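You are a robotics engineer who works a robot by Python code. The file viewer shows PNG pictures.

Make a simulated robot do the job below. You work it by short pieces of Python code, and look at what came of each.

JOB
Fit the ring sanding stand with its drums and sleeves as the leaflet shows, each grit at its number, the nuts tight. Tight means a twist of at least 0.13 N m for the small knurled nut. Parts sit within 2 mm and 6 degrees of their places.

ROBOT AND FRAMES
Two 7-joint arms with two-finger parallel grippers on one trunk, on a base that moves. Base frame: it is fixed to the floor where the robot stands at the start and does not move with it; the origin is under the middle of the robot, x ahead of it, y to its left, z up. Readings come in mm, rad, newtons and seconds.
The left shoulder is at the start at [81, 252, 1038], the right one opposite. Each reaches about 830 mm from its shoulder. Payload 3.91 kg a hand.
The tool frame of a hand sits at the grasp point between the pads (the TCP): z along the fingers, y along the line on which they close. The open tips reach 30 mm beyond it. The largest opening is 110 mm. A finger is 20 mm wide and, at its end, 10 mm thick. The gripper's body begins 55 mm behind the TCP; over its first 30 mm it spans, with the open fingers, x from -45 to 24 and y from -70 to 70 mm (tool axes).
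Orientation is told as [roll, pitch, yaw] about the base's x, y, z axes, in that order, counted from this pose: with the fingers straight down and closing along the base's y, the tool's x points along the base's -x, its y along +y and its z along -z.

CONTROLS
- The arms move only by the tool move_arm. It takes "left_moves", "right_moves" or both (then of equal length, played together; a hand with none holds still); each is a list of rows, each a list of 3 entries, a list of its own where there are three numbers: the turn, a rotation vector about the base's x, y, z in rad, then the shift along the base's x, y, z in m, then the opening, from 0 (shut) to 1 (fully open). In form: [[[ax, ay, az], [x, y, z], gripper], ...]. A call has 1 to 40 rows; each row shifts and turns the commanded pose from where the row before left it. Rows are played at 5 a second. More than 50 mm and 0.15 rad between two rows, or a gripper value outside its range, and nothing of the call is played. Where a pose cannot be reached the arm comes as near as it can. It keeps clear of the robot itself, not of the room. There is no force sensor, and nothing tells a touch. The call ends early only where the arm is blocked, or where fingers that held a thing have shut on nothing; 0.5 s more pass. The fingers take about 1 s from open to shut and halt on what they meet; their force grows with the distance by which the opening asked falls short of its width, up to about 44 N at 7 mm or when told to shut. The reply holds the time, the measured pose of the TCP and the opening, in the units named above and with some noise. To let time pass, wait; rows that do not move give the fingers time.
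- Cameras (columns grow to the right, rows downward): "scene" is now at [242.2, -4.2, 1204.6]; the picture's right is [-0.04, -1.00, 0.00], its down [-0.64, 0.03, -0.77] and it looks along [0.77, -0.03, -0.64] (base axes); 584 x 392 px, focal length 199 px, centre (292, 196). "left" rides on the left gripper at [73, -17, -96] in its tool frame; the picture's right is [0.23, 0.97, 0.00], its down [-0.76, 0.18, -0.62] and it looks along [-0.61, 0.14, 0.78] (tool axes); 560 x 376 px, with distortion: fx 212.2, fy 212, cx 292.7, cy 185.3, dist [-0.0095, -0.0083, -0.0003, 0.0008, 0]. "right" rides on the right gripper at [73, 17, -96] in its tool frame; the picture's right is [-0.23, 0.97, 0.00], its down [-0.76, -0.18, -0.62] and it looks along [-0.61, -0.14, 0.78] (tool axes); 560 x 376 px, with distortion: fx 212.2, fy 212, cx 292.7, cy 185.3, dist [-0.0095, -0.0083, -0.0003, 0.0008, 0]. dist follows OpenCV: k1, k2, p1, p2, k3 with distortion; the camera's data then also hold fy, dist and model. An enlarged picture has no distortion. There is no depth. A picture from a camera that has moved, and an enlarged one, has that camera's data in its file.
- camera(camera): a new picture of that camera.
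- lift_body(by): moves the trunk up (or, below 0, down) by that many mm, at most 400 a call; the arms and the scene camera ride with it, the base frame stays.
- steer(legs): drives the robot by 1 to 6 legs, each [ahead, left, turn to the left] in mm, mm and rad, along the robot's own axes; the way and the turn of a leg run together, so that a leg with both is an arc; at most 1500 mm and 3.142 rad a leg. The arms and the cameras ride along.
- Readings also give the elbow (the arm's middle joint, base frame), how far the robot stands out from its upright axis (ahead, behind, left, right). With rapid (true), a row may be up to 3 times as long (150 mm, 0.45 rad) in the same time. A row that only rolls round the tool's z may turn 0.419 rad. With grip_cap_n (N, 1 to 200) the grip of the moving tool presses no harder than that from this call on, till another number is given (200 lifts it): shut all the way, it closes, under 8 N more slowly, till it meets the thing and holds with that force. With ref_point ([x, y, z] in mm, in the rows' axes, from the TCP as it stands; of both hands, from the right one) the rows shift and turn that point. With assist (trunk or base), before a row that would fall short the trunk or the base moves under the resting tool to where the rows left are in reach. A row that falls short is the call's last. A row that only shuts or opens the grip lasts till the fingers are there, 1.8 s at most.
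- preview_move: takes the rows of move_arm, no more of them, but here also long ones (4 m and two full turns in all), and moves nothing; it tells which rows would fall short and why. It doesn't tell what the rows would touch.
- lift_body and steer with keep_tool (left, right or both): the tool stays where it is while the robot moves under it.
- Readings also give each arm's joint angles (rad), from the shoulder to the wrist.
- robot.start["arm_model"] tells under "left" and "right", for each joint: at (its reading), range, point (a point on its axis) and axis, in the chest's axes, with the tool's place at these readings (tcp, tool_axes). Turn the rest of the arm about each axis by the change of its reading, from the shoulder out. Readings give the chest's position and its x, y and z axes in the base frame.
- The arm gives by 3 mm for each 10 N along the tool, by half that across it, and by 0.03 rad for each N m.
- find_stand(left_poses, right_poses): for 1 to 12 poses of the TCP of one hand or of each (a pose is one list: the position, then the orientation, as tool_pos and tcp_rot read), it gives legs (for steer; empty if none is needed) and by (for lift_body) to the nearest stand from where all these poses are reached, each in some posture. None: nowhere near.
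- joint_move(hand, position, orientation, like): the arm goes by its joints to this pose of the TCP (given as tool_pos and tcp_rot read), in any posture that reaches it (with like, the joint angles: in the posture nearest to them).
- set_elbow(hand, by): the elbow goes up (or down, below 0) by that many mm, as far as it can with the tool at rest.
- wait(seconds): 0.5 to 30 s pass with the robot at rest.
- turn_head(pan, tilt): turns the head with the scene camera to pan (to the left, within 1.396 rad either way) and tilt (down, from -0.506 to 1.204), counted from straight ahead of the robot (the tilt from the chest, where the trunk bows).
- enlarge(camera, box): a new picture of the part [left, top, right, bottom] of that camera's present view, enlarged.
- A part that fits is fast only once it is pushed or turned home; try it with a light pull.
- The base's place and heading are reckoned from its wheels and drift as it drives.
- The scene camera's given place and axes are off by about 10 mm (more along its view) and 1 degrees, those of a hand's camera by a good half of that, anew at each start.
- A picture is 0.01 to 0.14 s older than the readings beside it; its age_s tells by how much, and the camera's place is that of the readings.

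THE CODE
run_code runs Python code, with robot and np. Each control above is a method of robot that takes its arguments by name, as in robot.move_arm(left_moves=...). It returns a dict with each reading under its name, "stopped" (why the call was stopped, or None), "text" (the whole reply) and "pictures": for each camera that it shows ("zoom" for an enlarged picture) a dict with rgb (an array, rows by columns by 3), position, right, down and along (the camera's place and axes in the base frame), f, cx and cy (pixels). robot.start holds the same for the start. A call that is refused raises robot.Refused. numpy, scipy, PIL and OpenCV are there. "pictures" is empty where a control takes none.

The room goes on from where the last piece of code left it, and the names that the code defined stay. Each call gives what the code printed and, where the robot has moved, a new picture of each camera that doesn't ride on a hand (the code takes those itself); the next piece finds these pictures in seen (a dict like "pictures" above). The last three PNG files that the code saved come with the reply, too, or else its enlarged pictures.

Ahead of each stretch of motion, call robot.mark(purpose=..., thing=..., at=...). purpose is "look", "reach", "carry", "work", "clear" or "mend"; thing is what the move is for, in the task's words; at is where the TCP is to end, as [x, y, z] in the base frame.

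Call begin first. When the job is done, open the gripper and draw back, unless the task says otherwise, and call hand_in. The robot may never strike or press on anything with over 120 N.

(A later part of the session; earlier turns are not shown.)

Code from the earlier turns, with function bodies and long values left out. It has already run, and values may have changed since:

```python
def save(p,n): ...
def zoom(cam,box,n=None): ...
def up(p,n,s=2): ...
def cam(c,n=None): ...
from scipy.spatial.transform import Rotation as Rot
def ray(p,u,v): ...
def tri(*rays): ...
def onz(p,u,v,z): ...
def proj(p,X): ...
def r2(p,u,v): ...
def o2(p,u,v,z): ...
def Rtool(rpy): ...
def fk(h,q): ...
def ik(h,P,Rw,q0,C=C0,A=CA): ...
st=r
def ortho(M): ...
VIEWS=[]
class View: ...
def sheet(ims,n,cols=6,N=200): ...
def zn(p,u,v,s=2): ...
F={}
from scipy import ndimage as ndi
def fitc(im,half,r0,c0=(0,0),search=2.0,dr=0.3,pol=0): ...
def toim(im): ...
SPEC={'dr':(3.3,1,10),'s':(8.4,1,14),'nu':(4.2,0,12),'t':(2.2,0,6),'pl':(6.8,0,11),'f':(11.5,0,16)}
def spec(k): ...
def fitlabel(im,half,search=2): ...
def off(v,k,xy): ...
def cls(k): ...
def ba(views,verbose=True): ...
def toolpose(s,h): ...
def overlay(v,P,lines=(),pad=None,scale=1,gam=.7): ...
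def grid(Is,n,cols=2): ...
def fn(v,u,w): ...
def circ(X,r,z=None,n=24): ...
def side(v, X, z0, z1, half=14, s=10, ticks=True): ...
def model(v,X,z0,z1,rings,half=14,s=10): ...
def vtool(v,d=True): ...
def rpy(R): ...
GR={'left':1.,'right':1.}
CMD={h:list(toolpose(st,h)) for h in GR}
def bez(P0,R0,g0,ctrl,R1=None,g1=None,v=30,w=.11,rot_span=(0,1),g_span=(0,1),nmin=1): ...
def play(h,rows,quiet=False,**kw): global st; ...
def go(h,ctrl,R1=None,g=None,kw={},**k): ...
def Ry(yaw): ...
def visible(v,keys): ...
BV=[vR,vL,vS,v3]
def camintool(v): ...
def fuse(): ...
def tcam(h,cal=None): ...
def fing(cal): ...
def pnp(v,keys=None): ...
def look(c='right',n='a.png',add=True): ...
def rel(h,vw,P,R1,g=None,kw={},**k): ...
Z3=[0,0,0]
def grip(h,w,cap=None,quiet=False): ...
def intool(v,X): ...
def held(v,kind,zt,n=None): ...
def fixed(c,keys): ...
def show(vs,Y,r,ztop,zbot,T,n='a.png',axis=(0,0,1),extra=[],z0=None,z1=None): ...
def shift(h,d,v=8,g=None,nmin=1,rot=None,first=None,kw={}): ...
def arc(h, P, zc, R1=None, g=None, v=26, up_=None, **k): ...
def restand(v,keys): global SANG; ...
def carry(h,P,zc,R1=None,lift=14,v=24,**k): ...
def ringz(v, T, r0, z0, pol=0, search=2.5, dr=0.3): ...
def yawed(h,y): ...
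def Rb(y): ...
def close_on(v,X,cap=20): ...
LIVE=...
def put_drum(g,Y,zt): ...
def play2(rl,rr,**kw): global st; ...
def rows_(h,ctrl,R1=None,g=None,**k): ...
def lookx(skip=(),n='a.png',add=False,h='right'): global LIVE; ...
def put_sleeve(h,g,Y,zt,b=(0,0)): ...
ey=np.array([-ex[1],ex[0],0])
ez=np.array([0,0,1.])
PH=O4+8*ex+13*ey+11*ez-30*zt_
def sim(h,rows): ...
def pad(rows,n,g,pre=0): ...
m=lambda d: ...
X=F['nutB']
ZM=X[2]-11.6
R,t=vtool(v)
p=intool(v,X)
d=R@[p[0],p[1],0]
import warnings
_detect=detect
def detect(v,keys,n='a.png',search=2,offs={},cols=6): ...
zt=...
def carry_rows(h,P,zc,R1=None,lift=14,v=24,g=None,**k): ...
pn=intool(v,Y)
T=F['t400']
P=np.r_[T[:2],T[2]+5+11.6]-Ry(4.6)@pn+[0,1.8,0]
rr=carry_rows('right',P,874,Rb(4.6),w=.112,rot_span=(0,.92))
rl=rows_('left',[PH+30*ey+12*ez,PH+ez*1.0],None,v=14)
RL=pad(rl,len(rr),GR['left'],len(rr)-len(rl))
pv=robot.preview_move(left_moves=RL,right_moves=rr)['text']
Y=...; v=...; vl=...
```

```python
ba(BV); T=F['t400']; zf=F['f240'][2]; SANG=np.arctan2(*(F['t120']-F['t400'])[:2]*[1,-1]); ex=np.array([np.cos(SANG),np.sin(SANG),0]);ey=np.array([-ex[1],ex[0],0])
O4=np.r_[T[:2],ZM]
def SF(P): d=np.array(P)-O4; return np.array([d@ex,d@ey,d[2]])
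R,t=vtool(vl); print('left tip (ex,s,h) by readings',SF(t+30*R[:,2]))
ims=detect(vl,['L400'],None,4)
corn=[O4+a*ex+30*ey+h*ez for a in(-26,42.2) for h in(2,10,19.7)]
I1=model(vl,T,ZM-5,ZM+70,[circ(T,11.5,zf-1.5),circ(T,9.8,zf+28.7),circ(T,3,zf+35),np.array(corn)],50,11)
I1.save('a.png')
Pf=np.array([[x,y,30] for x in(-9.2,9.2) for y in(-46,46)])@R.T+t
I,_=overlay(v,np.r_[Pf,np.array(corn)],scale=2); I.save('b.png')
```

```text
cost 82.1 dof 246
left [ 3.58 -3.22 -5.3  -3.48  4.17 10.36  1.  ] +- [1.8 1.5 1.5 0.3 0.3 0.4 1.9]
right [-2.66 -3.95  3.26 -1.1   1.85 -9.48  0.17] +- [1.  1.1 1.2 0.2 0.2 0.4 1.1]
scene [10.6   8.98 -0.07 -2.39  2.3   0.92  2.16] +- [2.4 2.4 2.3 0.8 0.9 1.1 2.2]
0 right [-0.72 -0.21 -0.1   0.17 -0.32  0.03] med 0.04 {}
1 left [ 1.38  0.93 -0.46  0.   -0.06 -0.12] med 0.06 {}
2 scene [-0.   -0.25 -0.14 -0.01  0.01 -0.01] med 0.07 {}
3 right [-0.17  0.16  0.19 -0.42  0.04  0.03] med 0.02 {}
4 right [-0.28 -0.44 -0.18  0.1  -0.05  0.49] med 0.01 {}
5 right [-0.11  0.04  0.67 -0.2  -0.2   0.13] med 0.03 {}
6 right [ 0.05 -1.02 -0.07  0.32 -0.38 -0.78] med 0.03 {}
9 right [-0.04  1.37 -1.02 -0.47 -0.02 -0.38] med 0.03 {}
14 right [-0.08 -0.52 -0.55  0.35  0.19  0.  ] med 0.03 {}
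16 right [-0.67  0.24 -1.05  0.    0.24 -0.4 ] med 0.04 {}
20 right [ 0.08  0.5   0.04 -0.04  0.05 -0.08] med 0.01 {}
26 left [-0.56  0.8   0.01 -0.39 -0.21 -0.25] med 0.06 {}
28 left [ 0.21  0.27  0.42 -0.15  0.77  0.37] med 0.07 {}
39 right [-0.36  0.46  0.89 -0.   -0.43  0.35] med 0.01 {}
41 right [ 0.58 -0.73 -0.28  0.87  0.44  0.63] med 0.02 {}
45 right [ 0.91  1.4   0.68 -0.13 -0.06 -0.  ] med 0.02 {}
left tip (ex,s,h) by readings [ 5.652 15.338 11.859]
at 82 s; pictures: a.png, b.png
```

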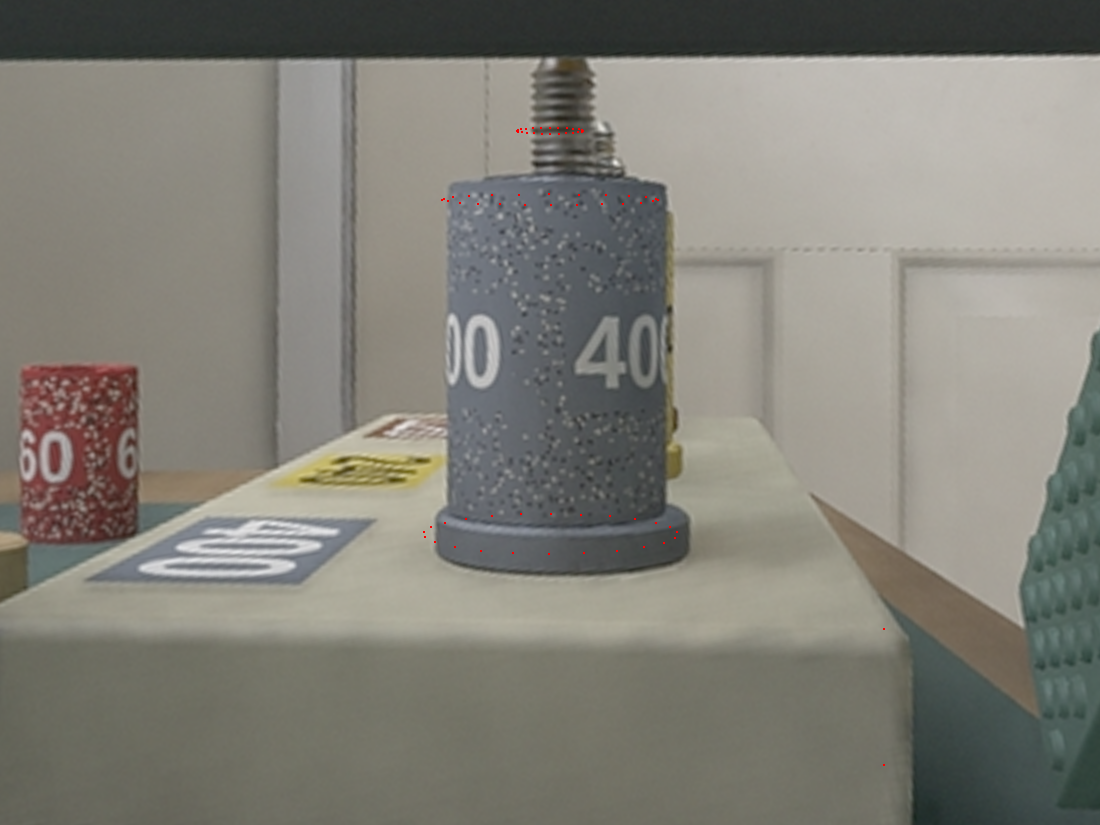

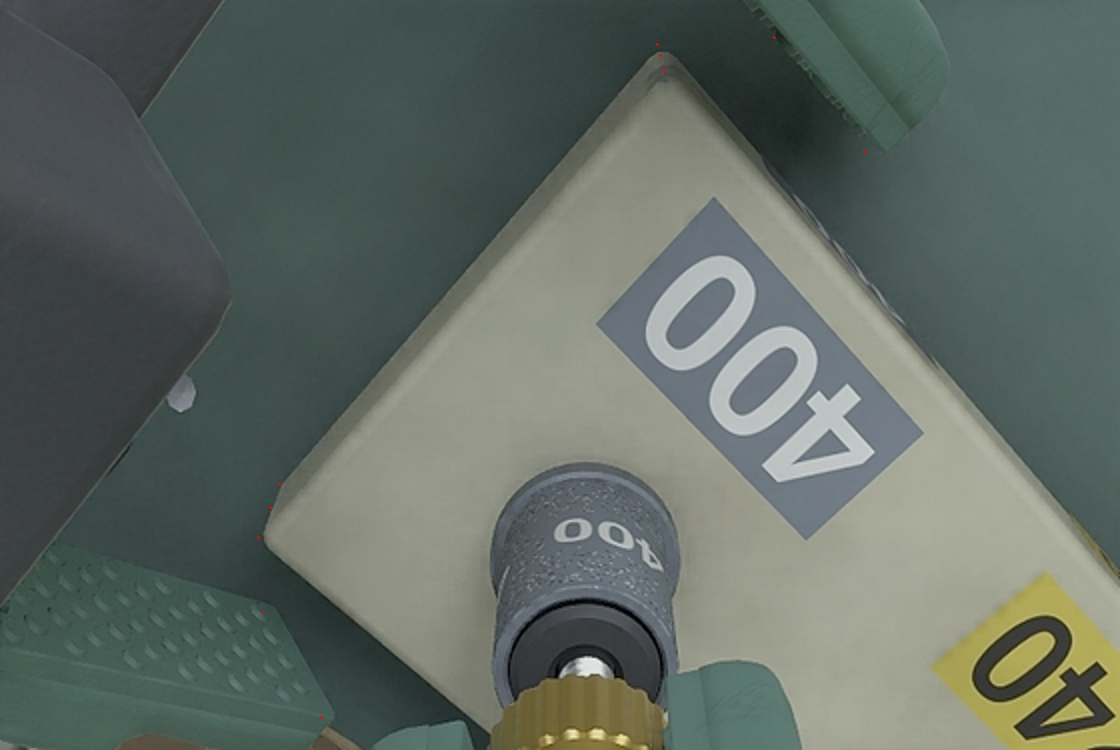

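```python
robot.mark(purpose='work',thing='ring sanding stand',at=(CMD['left'][1]+.8*ex).tolist())
play('left',[[Z3,m(.8*ex),80/110],[Z3,Z3,0]],grip_cap_n=35)
def lside(n='b.png',g='400'):
    w=View('left'); fuse(); VIEWS.remove(w)
    if 'LREF' in globals(): w.R,w.t,w.d=LREF
    T=F['t'+g]; I=model(w,T,zf+20,zf+46,[circ(T,9.8,zf+28.7),circ(T,3,zf+35)],22,22)
    if n: I.save(n)
    return w,I
w,_=lside()
v=lookx(['t400']); Y,_=held(v,'nu',zt); print(Y-T)
```

```text
t 83.4 left pos [662.2, 87.3, 783.3] [0.006, -0.837, -1.112] w 70.0 q [1.696, 0.529, -1.421, 1.916, 1.461, -0.822, -0.403] | cmd [663.   87.8 782.3] [ 0.    -0.838 -1.112] stopped None
view 47 true tool [670.36  51.1  852.97] [   -4.4    -2.3 -1683.5] d [ 0.95  1.67  0.55 -0.1  -0.09 -0.02] n 5 med 0.032 {}
held nu_h r4.16 q0.93 in tool [ 1.21 -0.18 20.74] base [670.23  52.28 832.22]
[-0.31   0.124 17.154]
at 83 s; pictures: scene, b.png, a.png
```

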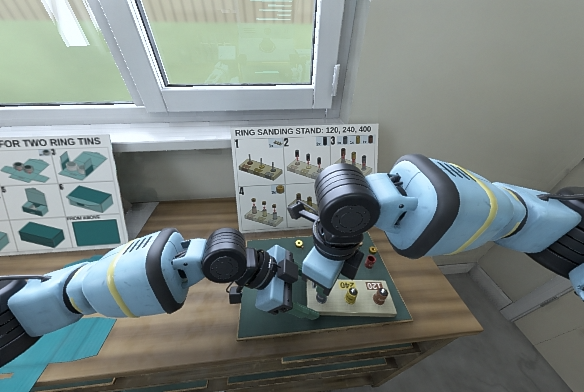

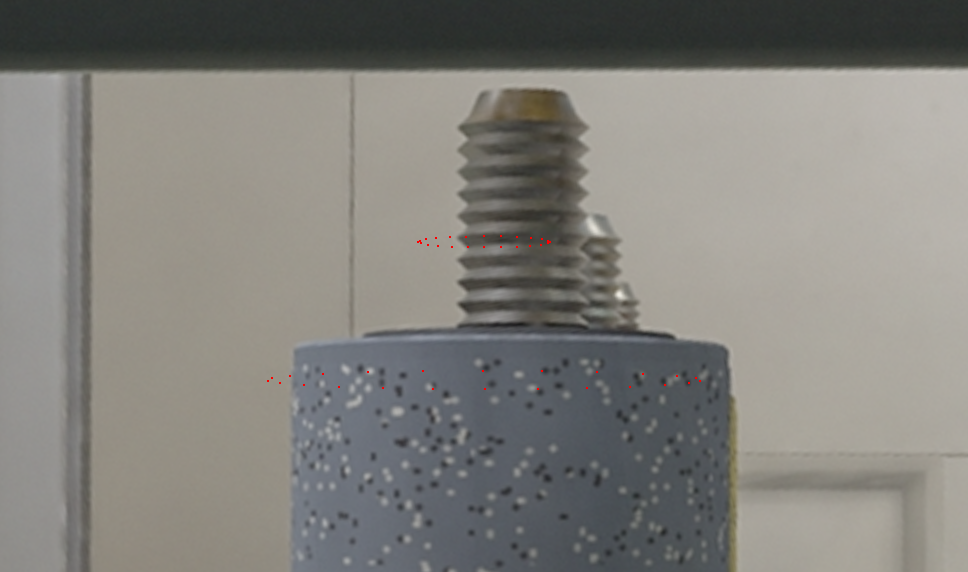

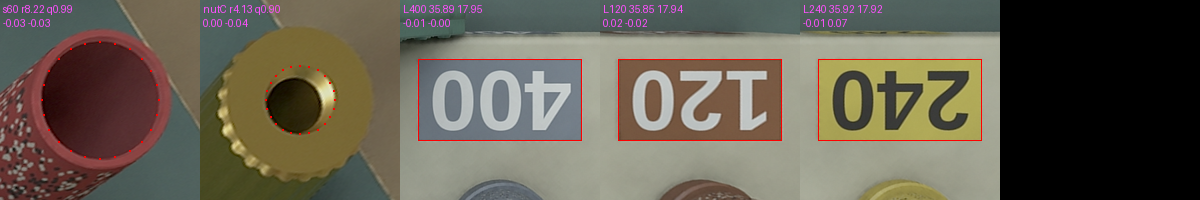

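```python
LREF=(w.R.copy(),w.t.copy(),np.r_[0,0,0,1.75*ex-.45*ez])
robot.mark(purpose='carry',thing='knurled nut',at=[T[0],T[1],845])
def err(v):
    R,t=vtool(v); e=t-CMD['right'][1]; a=Rot.from_matrix(R@CMD['right'][0].T).as_rotvec()*1000; print('   true-cmd',e.round(2),a.round(1)); return e,a
err(v)
shift('right',[.2,-.3,-7.5],v=3)
v=lookx(['t400']); Y,_=held(v,'nu',zt); print(Y-T); err(v); w,_=lside()
```

```text
true-cmd [-0.31 -1.87  0.7 ] [-4.8  1.6 -0.3]
t 84.5 right pos [670.6, 51.5, 844.0] [-0.003, -0.003, -1.684] w 17.7 q [2.035, 0.485, -1.449, 2.03, 1.508, -1.677, -2.536] | cmd [670.9  52.7 844.8] [-0.003  0.003 -1.683] stopped None
view 48 true tool [670.32  51.32 844.53] [   -4.1    -3.3 -1683.4] d [ 0.22  0.91  0.32 -0.27  0.04  0.28] n 5 med 0.036 {}
held nu_h r4.16 q0.92 in tool [ 1.21 -0.17 20.74] base [670.19  52.48 823.79]
[-0.351  0.326  8.719]
   true-cmd [-0.56 -1.35 -0.23] [-5.8  1.5 -0.2]
at 84 s; pictures: scene, a.png, b.png
```

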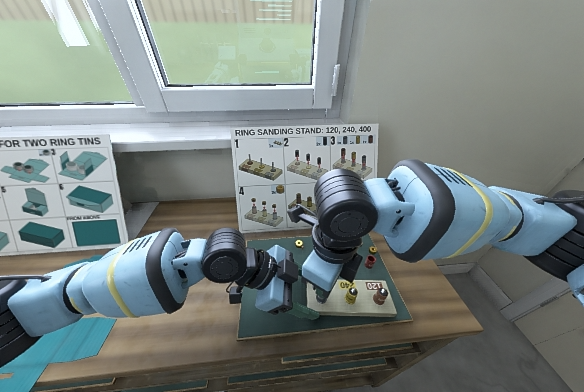

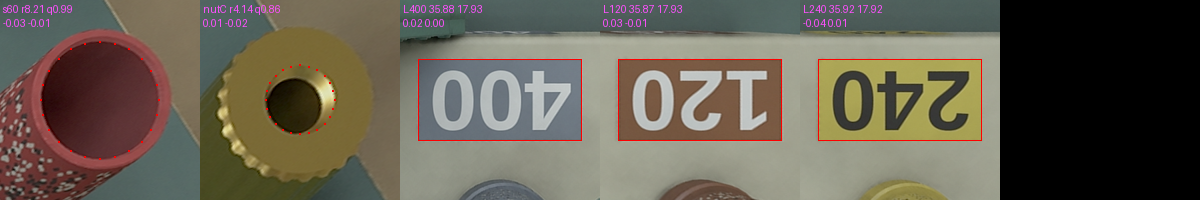

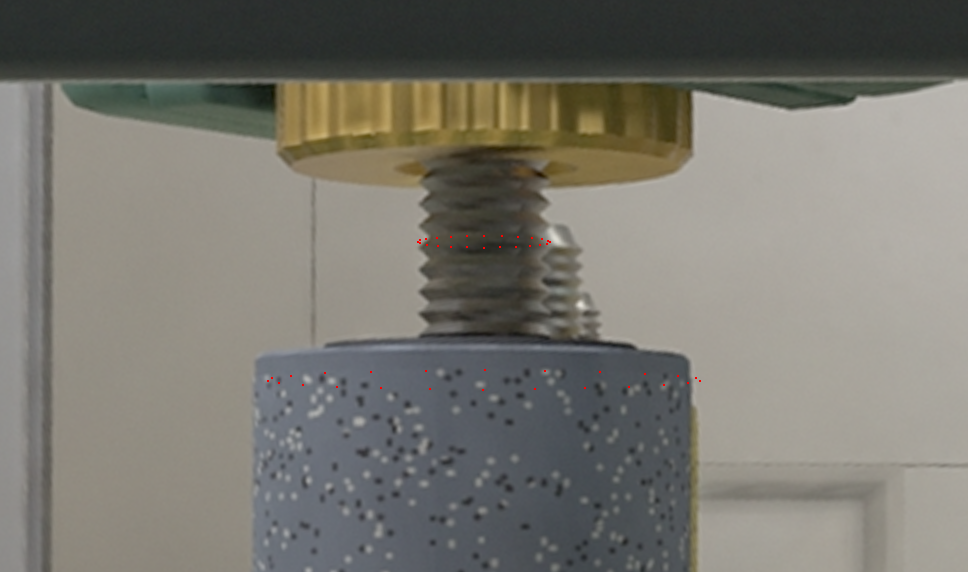

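```python
robot.mark(purpose='work',thing='knurled nut',at=[T[0],T[1],843])
shift('right',[0,0,-2])
v=lookx(['t400']); Y,_=held(v,'nu',zt); print(Y-T); err(v); w,_=lside()
```

```text
t 84.9 right pos [671.0, 52.3, 842.6] [-0.005, -0.003, -1.684] w 17.7 q [2.033, 0.485, -1.45, 2.025, 1.506, -1.676, -2.539] | cmd [670.9  52.7 842.8] [-0.003  0.003 -1.683] stopped None
view 49 true tool [671.07  51.43 843.35] [   -5.4    -4.  -1683.9] d [-0.21  0.61  0.6  -0.09 -0.35  0.08] n 5 med 0.03 {}
held nu_h r4.16 q0.85 in tool [ 1.2  -0.17 20.74] base [670.91  52.57 822.61]
[0.373 0.411 7.541]
   true-cmd [ 0.2  -1.24  0.59] [-6.4  2.9 -0.7]
at 85 s; pictures: scene, a.png, b.png
```

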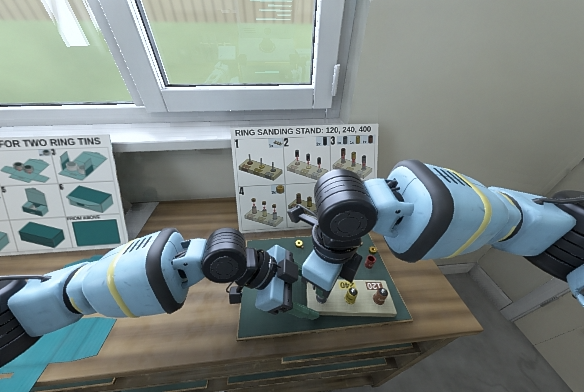

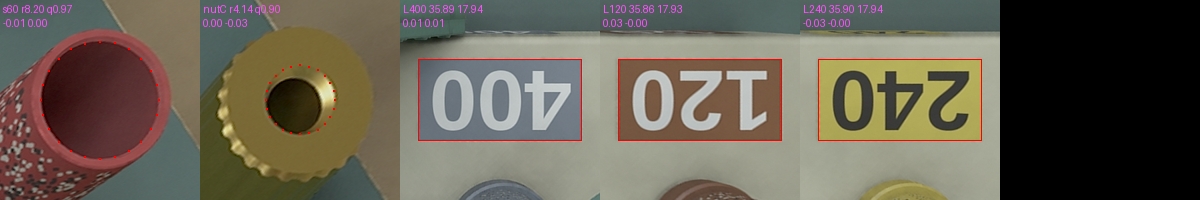

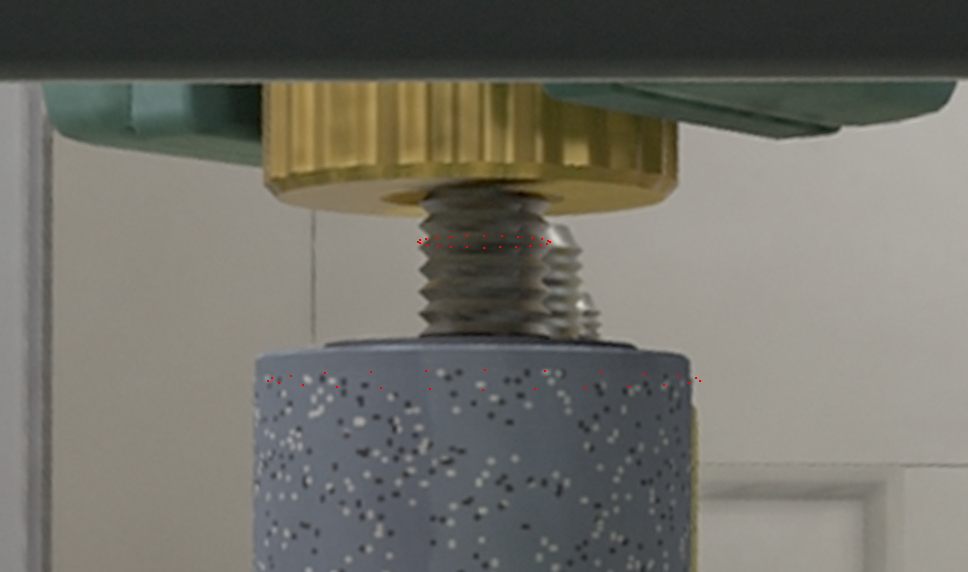

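```python
shift('right',[-.2,-.3,-1.7])
v=lookx(['t400']); Y,_=held(v,'nu',zt); print(Y-T); err(v); w,_=lside()
```

```text
t 85.4 right pos [670.0, 50.5, 842.5] [-0.003, -0.003, -1.684] w 17.7 q [2.032, 0.487, -1.452, 2.028, 1.503, -1.674, -2.539] | cmd [670.7  52.4 841.1] [-0.003  0.003 -1.683] stopped None
view 50 true tool [670.86  51.29 842.15] [   -4.6    -2.9 -1683.3] d [ 0.45  0.98  0.38  0.21  0.11 -0.09] n 5 med 0.029 {}
held nu_h r4.16 q0.85 in tool [ 1.12 -0.17 20.74] base [670.71  52.37 821.41]
[0.168 0.213 6.341]
   true-cmd [ 0.18 -1.08  1.09] [-5.4  1.9 -0.1]
at 85 s; pictures: scene, a.png, b.png
```

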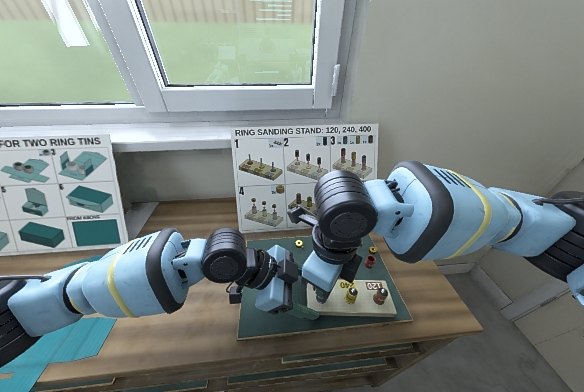

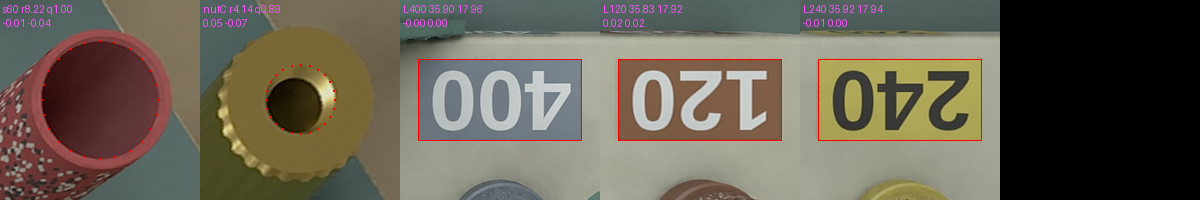

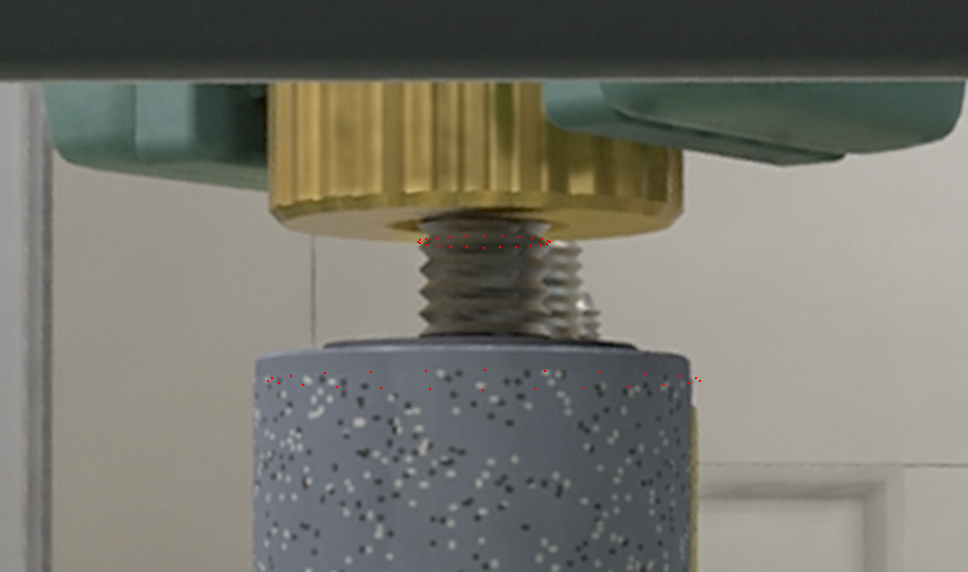

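```python
shift('right',[-.1,-.1,-2.5],nmin=2)
v=lookx(['t400']); Y,_=held(v,'nu',zt); print(Y-T); err(v); w,_=lside()
```

```text
t 86.0 right pos [671.0, 51.7, 840.5] [-0.005, -0.003, -1.684] w 17.7 q [2.046, 0.489, -1.47, 2.026, 1.508, -1.658, -2.539] | cmd [670.6  52.3 838.6] [-0.003  0.003 -1.683] stopped None
view 51 true tool [670.78  51.17 840.89] [   -6.3    -4.7 -1683.4] d [-0.92  1.61  0.16 -0.68 -0.45  0.06] n 4 med 0.017 {}
held nu_h r4.16 q0.82 in tool [ 1.13 -0.18 20.74] base [670.59  52.23 820.15]
[0.046 0.068 5.077]
   true-cmd [ 0.2  -1.1   2.32] [-6.9  3.7 -0.2]
at 86 s; pictures: scene, a.png, b.png
```

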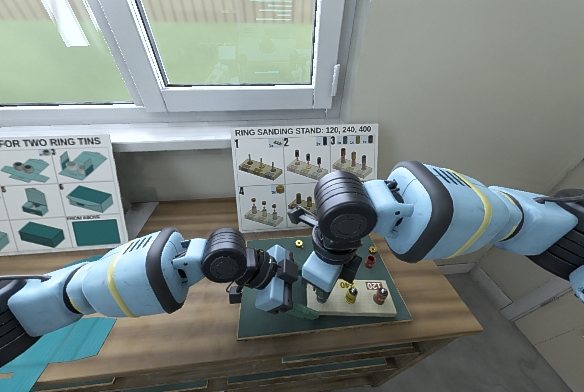

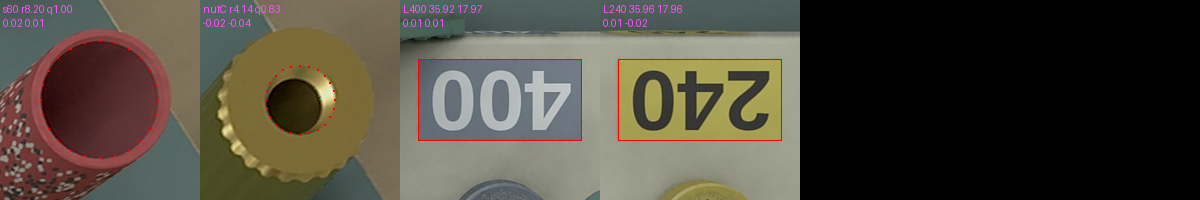

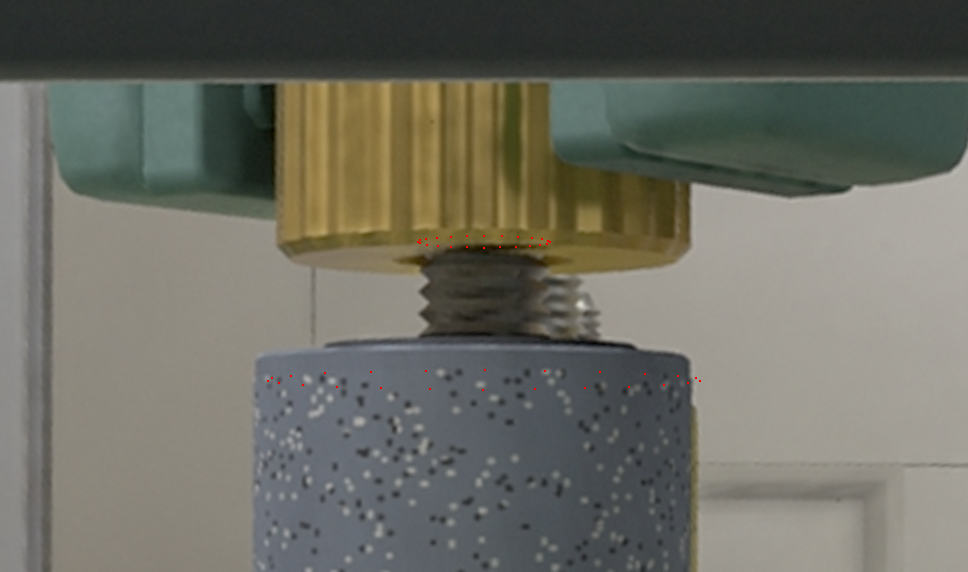

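```python
def turn_rows(ang,off=(0,0),dz=0,w=.145,dxy=(0,0)):
    # ang<0: clockwise from above, about the upright axis through the tool point off
    R,t=CMD['right']; n=int(np.ceil(abs(ang)/w)); o=R@[off[0],off[1],0]; rows=[]; Rs=Rot.from_rotvec([0,0,ang/n]).as_matrix()
    for i in range(n):
        o2=Rs@o; rows.append([[0,0,ang/n],m(o-o2+np.r_[dxy,dz]/n),GR['right']]); o=o2
    return rows
def gap(w,g='400'):
    # height of the nut's near lower edge against the first picture, from colour
    T=F['t'+g]; im,_,_=side(w,T,zf+28,zf+42,12,22); c=im[...,0]-im[...,2]; out=[]
    for x0 in(-7,7):
        i=int((12+x0)*22); pr=(c/(im.sum(2)+1))[:,i-8:i+8].mean(1); j=np.where(pr>.14)[0]
        out.append(zf+42-(j.max()+1)/22-zf-30.2 if len(j) else np.nan)
    return np.round(out,2)
print(gap(w))
pn=intool(v,Y)
rows=turn_rows(-2.5,pn[:2],-.1); print(robot.preview_move(right_moves=turn_rows(-5.1,pn[:2],-4.5))['text'])
play('right',rows)
v=lookx(['t400']); Y,_=held(v,'nu',zt); print(Y-T); err(v); w,_=lside(); print(gap(w),st['left_tool_pos'])
```

```text
[4.35 3.57]
every row is in reach
t 90.0 right pos [669.6, 52.8, 839.5] [-0.007, 0.002, 2.097] w 17.7 q [1.976, 0.473, -1.393, 2.033, 1.456, -1.728, -0.031] | cmd [669.8  54.3 838.5] [-0.003  0.003  2.1  ] stopped None
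view 52 true tool [669.73  52.91 840.03] [  -8.8    1.1 2098.1] d [ 1.69 -1.16  0.54  0.08  0.59  0.41] n 4 med 0.016 {}
held nu_h r4.16 q0.82 in tool [ 0.95 -0.25 20.75] base [670.59  52.28 819.28]
[0.054 0.125 4.216]
   true-cmd [-0.07 -1.38  1.56] [ 4.1 -4.  -1.9]
[3.94 3.16] [662.2, 87.3, 783.3]
at 90 s; pictures: scene, a.png, b.png
```

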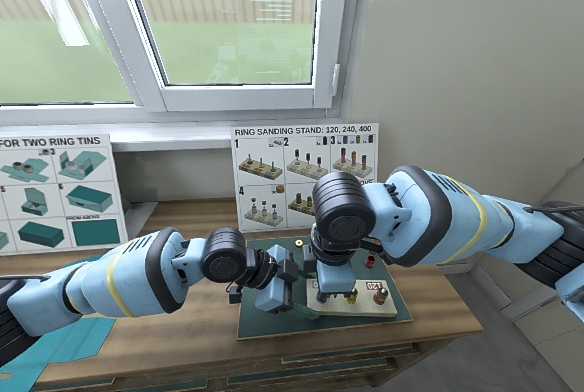

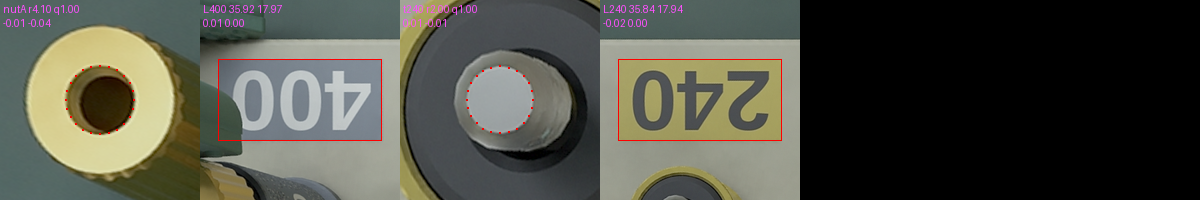

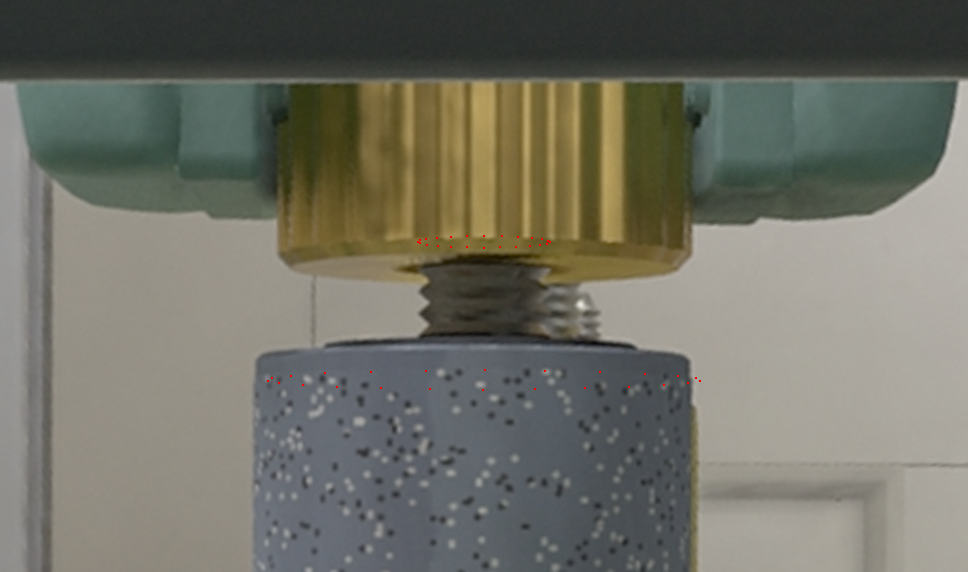

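```python
PSI=2.1
def turn(ang,off=(0,0),dz=0,w=.36,dxy=(0,0),pre=[],**kw):
    global PSI
    try: play('right',pre+turn_rows(ang,off,dz,w,dxy),**kw)
    except robot.Refused as e:
        print('refused',e); return False
    PSI+=ang; return True
ok=turn(-2.4,(1.05,-.2),-.1)
if ok:
    v=lookx(['t400']); Y,_=held(v,'nu',zt); print(Y-T); err(v); w,_=lside(); print(gap(w),st['left_tool_pos'])
```

```text
t 91.8 right pos [671.0, 52.8, 839.4] [-0.007, 0.002, -0.306] w 17.7 q [1.955, 0.473, -1.368, 2.023, 1.459, -1.749, 2.358] | cmd [671.6  53.4 838.4] [-0.003  0.003 -0.3  ] stopped None
view 53 true tool [671.61  52.29 839.7 ] [  -7.3    1.1 -308. ] d [-1.35 -0.89 -1.66  0.25 -0.49  0.06] n 1 med 0.047 {}
held nu_h r4.06 q0.65 in tool [ 0.71 -0.21 20.75] base [670.8   52.17 818.96]
[0.263 0.016 3.892]
   true-cmd [ 0.04 -1.07  1.34] [-4.2 -0.3 -8. ]
[3.57 2.8 ] [662.2, 87.3, 783.3]
at 92 s; pictures: scene, a.png, b.png
```

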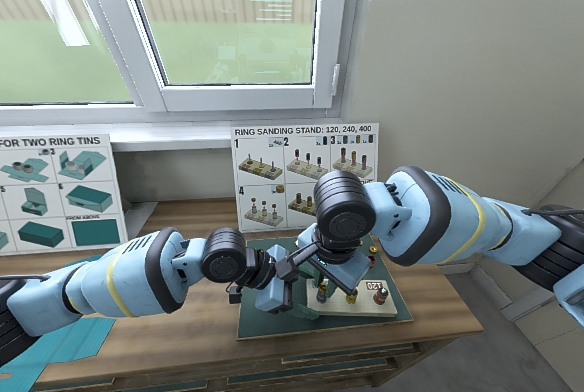

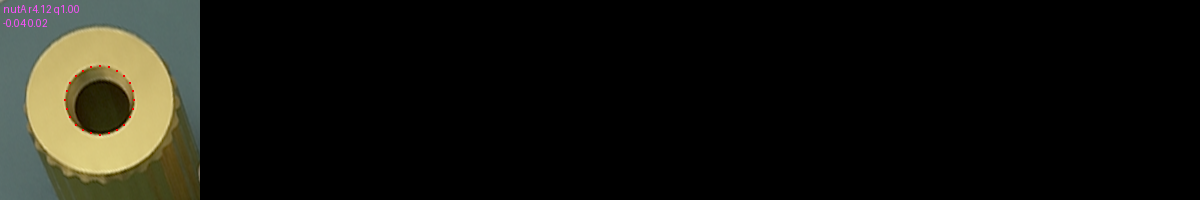

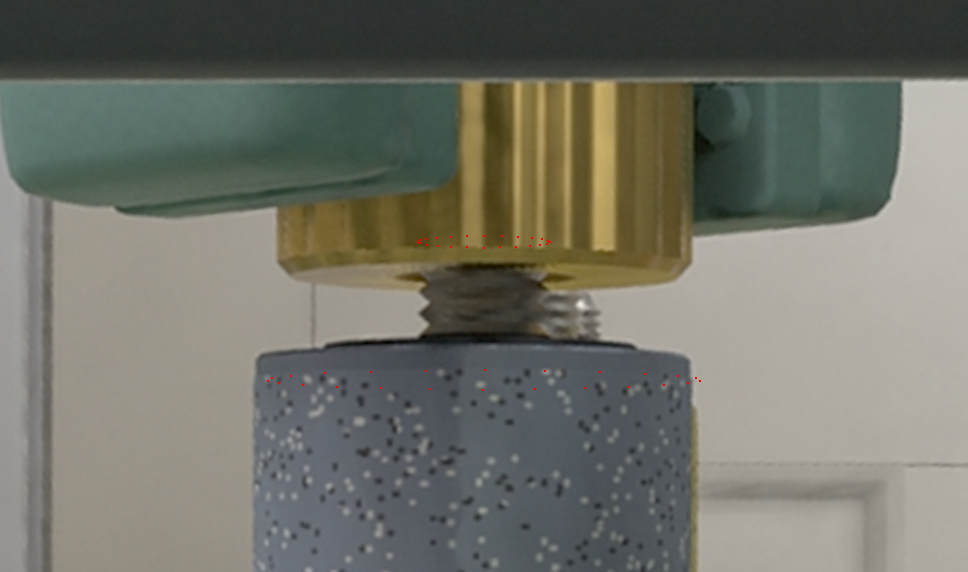

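```python
def ease_rows(ang,off=(0,0),d=(0,0,0),w=.41,g=None):
    R,t=CMD['right']; n=int(np.ceil(abs(ang)/w+.8)); wt=np.ones(n); 
    if n>2: wt[0]=wt[-1]=.6
    wt/=wt.sum(); o=R@[off[0],off[1],0]; rows=[]
    for f in wt:
        o2=Rot.from_rotvec([0,0,ang*f]).as_matrix()@o; rows.append([[0,0,ang*f],m(o-o2+np.array(d)*f),GR['right'] if g is None else g]); o=o2
    return rows
def windback(psi,P):
    global PSI
    rows=[[Z3,Z3,28/110]]+ease_rows(psi-PSI,d=np.array(P)-CMD['right'][1],g=28/110); play('right',rows); PSI=psi
def stroke(ang,off=(0,0),close=True,cap=20,dxy=(0,0),dz=None):
    global PSI
    play('right',([[Z3,Z3,0]] if close else [])+ease_rows(ang,off,np.r_[dxy,ang/2/np.pi if dz is None else dz],g=0),grip_cap_n=cap); PSI+=ang
windback(4.7,[T[0],T[1]+1.15,839.2])
v=lookx(['t400']); err(v); w,_=lside(); print(gap(w)); pn=intool(v,np.r_[T[:2],819.1]); print(pn)
if np.linalg.norm(pn[:2])<1.0:
    stroke(-5.0,(pn[0],0))
    v=lookx(['t400']); err(v); w,_=lside(); print(gap(w),st['left_tool_pos'])
```

```text
t 95.3 right pos [670.4, 52.9, 840.1] [-0.006, 0.001, -1.58] w 27.6 q [2.065, 0.489, -1.497, 2.026, 1.515, -1.63, -2.641] | cmd [670.5  53.3 839.2] [-0.003  0.003 -1.583] stopped None
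view 54 true tool [670.41  52.54 839.77] [   -6.6     2.2 -1580.1] d [ 0.22  2.42 -0.28 -0.24 -0.41 -0.4 ] n 4 med 0.013 {}
   true-cmd [-0.13 -0.77  0.57] [-0.4  3.3  3.1]
[3.57 2.8 ]
[-0.427  0.27  20.666]
t 99.2 right pos [671.2, 53.8, 839.2] [-0.004, 0.004, -0.306] w 17.9 q [1.951, 0.475, -1.375, 2.025, 1.454, -1.74, 2.361] | cmd [670.1  53.  838.4] [-0.003  0.003 -0.3  ] stopped None
view 55 true tool [670.15  52.89 838.93] [  -5.6    3.3 -308.4] d [-1.99  0.31 -1.86  0.06 -0.62 -0.17] n 1 med 0.051 {}
   true-cmd [ 0.02 -0.12  0.52] [-1.9  1.3 -8.3]
[0.03 2.07] [662.2, 87.3, 783.3]
at 99 s; pictures: scene, a.png, b.png
```

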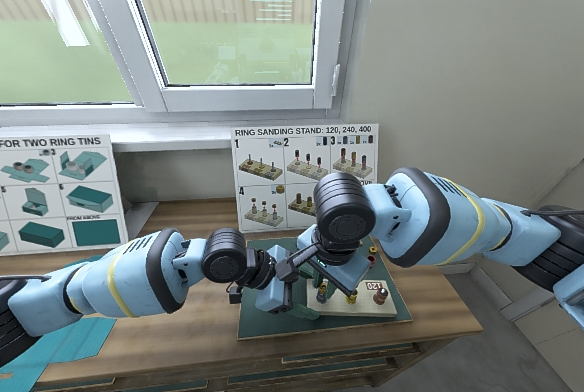

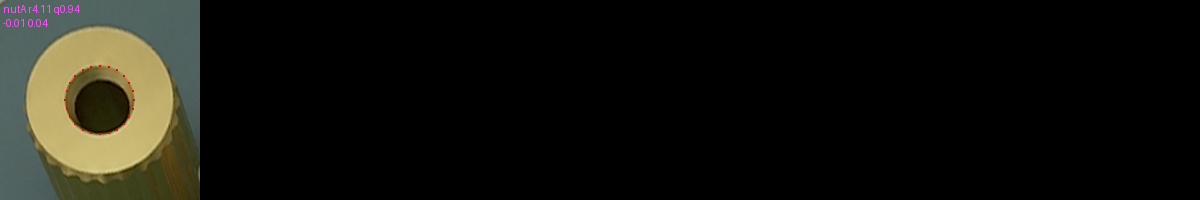

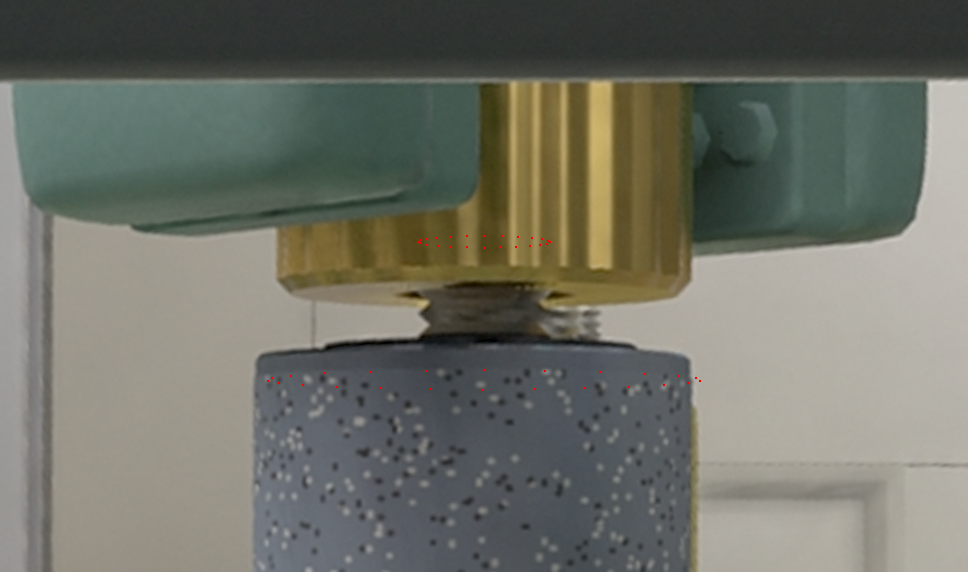

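```python
def knurl(v,C,n=None):
    # angle of the knurl's pattern in the tool frame, from the top rim facing the camera
    R,t=vtool(v); a0=np.arctan2(R[1,0],R[0,0])-.2; a=np.linspace(-1.1,1.1,440); r=np.linspace(8.3,11.3,60)
    im=v.sample(np.array(C)+r[:,None,None]*np.stack([np.cos(a+a0),np.sin(a+a0),0*a],1)[None])
    pr=im[12:30].mean((0,2)); pr=pr/ndi.gaussian_filter1d(pr,30)-1; 
    amp={N:(pr*np.hanning(440)*np.exp(1j*N*a)).sum() for N in range(16,40)}; N=max(amp,key=lambda N:abs(amp[N]))
    return N,round(float(np.angle(amp[24])/24),3),toim(im).resize((880,120))
zn_=818.3; KS=[]
for i in range(2):
    windback(4.7,[T[0]+.1,T[1]+.8,CMD['right'][1][2]])
    v=lookx(['t400']); err(v); pn=intool(v,np.r_[T[:2],zn_]); print(pn); k=knurl(v,np.r_[T[:2],zn_]); KS.append(k[2]); print(k[:2])
    if np.linalg.norm(pn[:2])>1.2: break
    stroke(-5.0,(pn[0],0)); zn_-=.796
    v=lookx(['t400']); err(v); w,_=lside(); print(gap(w),st['left_tool_pos']); k=knurl(v,held(v,'nu',pn[2])[0]); KS.append(k[2]); print(k[:2])
grid(KS,'a.png',1)
```

```text
t 102.6 right pos [670.7, 53.6, 839.5] [-0.003, -0.004, -1.583] w 28.0 q [2.063, 0.487, -1.494, 2.026, 1.515, -1.637, -2.635] | cmd [670.6  53.  838.4] [-0.003  0.003 -1.583] stopped None
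view 56 true tool [670.06  52.24 839.04] [   -5.4    -5.3 -1585.2] d [-1.22  2.04 -2.33 -0.15 -0.7  -0.24] n 3 med 0.011 {}
   true-cmd [-0.58 -0.72  0.64] [-7.9  2.2 -2. ]
[ 0.034  0.592 20.742]
(25, 0.055)
t 106.4 right pos [671.6, 53.7, 838.7] [-0.007, 0.002, -0.302] w 17.3 q [1.957, 0.471, -1.374, 2.025, 1.456, -1.747, 2.358] | cmd [670.7  53.  837.6] [-0.003  0.003 -0.3  ] stopped None
view 57 true tool [670.95  52.94 837.81] [  -7.5    0.2 -303.3] d [-1.04  0.5  -0.85 -0.03 -0.31 -0.14] n 1 med 0.026 {}
   true-cmd [ 0.28 -0.04  0.2 ] [-4.7 -1.  -3.3]
[0.03 1.3 ] [662.2, 87.2, 783.3]
held nu_h r3.84 q0.54 in tool [-0.33 -0.12 20.74] base [671.18  52.58 817.07]
(29, 0.1)
t 109.9 right pos [670.0, 51.7, 837.6] [-0.003, 0.002, -1.585] w 27.5 q [2.077, 0.492, -1.513, 2.033, 1.515, -1.616, -2.634] | cmd [670.6  53.  837.6] [-0.003  0.003 -1.583] stopped None
view 58 true tool [670.43  51.61 837.91] [   -3.2     2.7 -1584.3] d [ 0.52  1.07  0.34 -0.18  0.14 -0.03] n 4 med 0.016 {}
   true-cmd [-0.21 -1.35  0.31] [ 0.  -0.1 -1.1]
[ 0.493  0.166 20.412]
(25, 0.046)
t 113.7 right pos [670.2, 51.6, 836.9] [-0.006, 0.002, -0.302] w 17.9 q [1.944, 0.473, -1.367, 2.023, 1.447, -1.749, 2.353] | cmd [671.1  53.3 836.8] [-0.003  0.003 -0.3  ] stopped None
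view 59 true tool [670.68  51.96 837.37] [  -5.5    2.  -302.2] d [ 0.01 -0.13 -0.04  0.02 -0.    0.02] n 1 med 0.003 {}
   true-cmd [-0.44 -1.35  0.56] [-2.3  0.1 -2.2]
[1.12 0.53] [662.2, 87.3, 783.3]
held nu_h r4.03 q0.58 in tool [ 0.11 -0.24 20.41] base [670.43  51.67 816.96]
(29, 0.055)
at 114 s; pictures: scene, b.png, a.png
```

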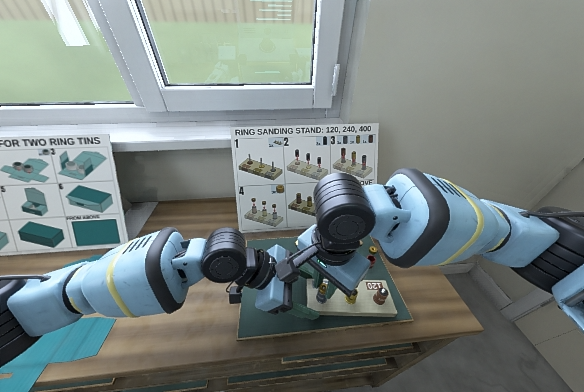

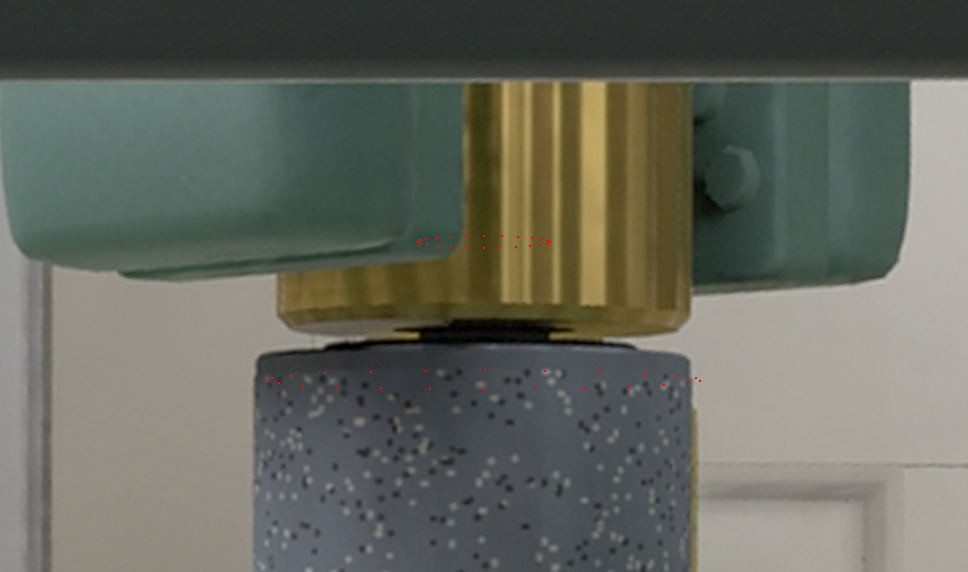

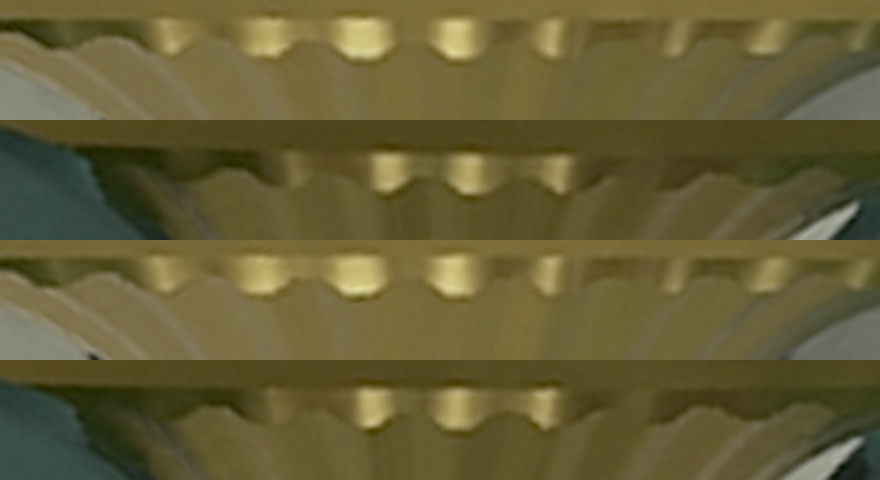

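```python
windback(4.7,[T[0]+.1,T[1]+.8,CMD['right'][1][2]])
v=lookx(['t400']); err(v); pn=intool(v,np.r_[T[:2],zn_]); print(pn); KS=[]
def check(g='400'):
    v=lookx(n=None); e,a=err(v); w,I=lside(None,g); R,t=vtool(v); k=knurl(v,R@[pn[0],-.15,pn[2]]+t); KS.append(k[2]); SS.append(I.crop((230,150,740,420)))
    print('   psi',round(PSI,2),'gap',gap(w,g),'knurl',k[:2],'left',st['left_tool_pos'],st['left_tcp_rot']); return v
SS=[]
stroke(-3.5,(pn[0],0),cap=25); check()
def slow(ang,cap=25):
    global PSI
    n=max(2,int(np.ceil(abs(ang)/.14))); play('right',turn_rows(ang*.92,(pn[0],0),ang*.92/2/np.pi,abs(ang*.92)/n+1e-6)+turn_rows(ang*.08,(pn[0],0),0),grip_cap_n=cap); PSI+=ang
for i in range(2):
    slow(-.39); check()
grid(KS,'a.png',1); grid(SS,'b.png',2)
```

```text
t 117.2 right pos [669.8, 51.8, 836.5] [-0.004, 0.0, -1.581] w 27.8 q [2.063, 0.49, -1.504, 2.025, 1.51, -1.623, -2.642] | cmd [670.6  53.  836.8] [-0.003  0.003 -1.583] stopped None
view 60 true tool [671.02  52.24 836.19] [   -5.      0.3 -1579.9] d [0.57 0.73 0.27 0.46 0.43 0.13] n 3 med 0.053 {}
   true-cmd [ 0.38 -0.72 -0.63] [-2.3  1.7  3.3]
[-0.094 -0.379 19.482]
t 120.5 right pos [670.6, 52.0, 836.5] [-0.005, -0.001, 1.196] w 17.7 q [1.997, 0.482, -1.429, 2.032, 1.468, -1.695, 0.867] | cmd [670.6  52.8 836.3] [-0.003  0.003  1.2  ] stopped None
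view 61 true tool [670.31  52.19 835.87] [  -3.2   -1.3 1195.6] d [ 0.85  0.3   0.65  0.54  0.1  -0.49] n 7 med 0.021 {}
   true-cmd [-0.29 -0.59 -0.39] [ 3.7 -1.3 -4.4]
   psi 1.2 gap [ 0.48 -0.02] knurl (28, 0.095) left [662.2, 87.2, 783.3] [0.005, -0.837, -1.112]
t 121.6 right pos [670.6, 52.0, 836.4] [-0.002, -0.001, 0.806] w 17.7 q [1.977, 0.476, -1.408, 2.028, 1.459, -1.716, 1.253] | cmd [670.6  52.8 836.2] [-0.003  0.003  0.81 ] stopped None
view 62 true tool [670.37  52.28 835.87] [ -3.4   0.8 806.9] d [-1.77  0.31  1.13 -0.07  0.77 -0.11] n 6 med 0.04 {}
   true-cmd [-0.21 -0.51 -0.33] [ 1.3 -1.3 -3.1]
   psi 0.81 gap [ 0.39 -0.06] knurl (20, 0.044) left [662.2, 87.2, 783.3] [0.006, -0.837, -1.112]
t 123.3 right pos [670.7, 52.0, 836.4] [-0.003, -0.001, 0.422] w 17.7 q [1.97, 0.476, -1.405, 2.028, 1.454, -1.717, 1.639] | cmd [670.6  52.8 836.1] [-0.003  0.003  0.42 ] stopped None
view 63 true tool [670.31  52.31 835.84] [ -2.7  -0.9 419.9] d [ 0.41 -0.02 -1.17  0.58 -0.2  -0.14] n 4 med 0.047 {}
   true-cmd [-0.24 -0.52 -0.3 ] [ 2.  -2.9 -0.1]
   psi 0.42 gap [0.21 0.16] knurl (30, 0.038) left [662.2, 87.2, 783.4] [0.005, -0.837, -1.112]
at 123 s; pictures: scene, a.png, b.png
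```

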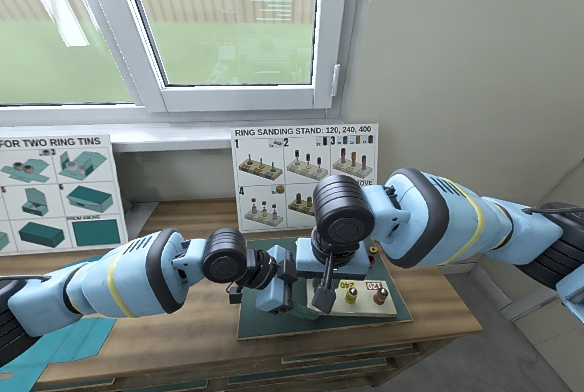

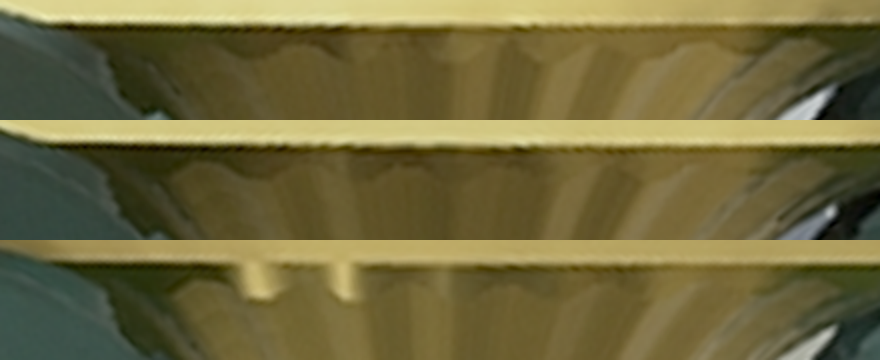

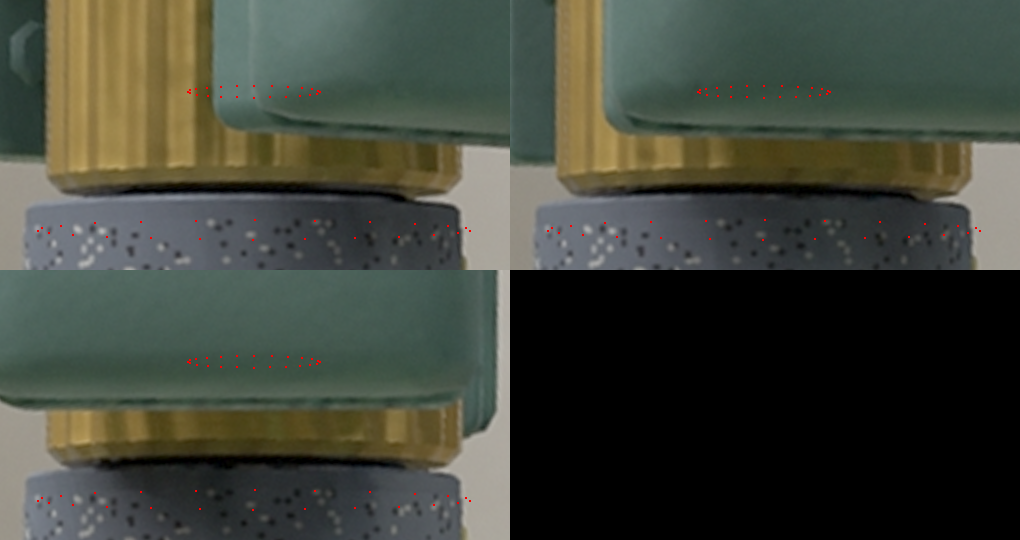

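```python
slow(-.37); v=check()
grid(KS,'a.png',1); grid(SS,'b.png',2)
```

```text
t 124.5 right pos [671.0, 52.2, 836.3] [-0.006, 0.007, 0.047] w 17.7 q [1.948, 0.475, -1.381, 2.021, 1.45, -1.737, 2.004] | cmd [670.5  52.9 836.1] [-0.003  0.003  0.05 ] stopped None
view 64 true tool [670.52  52.44 835.92] [-4.1  6.7 49.6] d [ 0.53 -0.32  2.34 -0.08 -0.16  0.05] n 3 med 0.018 {}
   true-cmd [-0.02 -0.42 -0.16] [-1.   4.  -0.4]
   psi 0.05 gap [0.07 0.16] knurl (29, 0.05) left [662.4, 87.3, 783.4] [0.005, -0.837, -1.112]
at 125 s; pictures: scene, a.png, b.png
```

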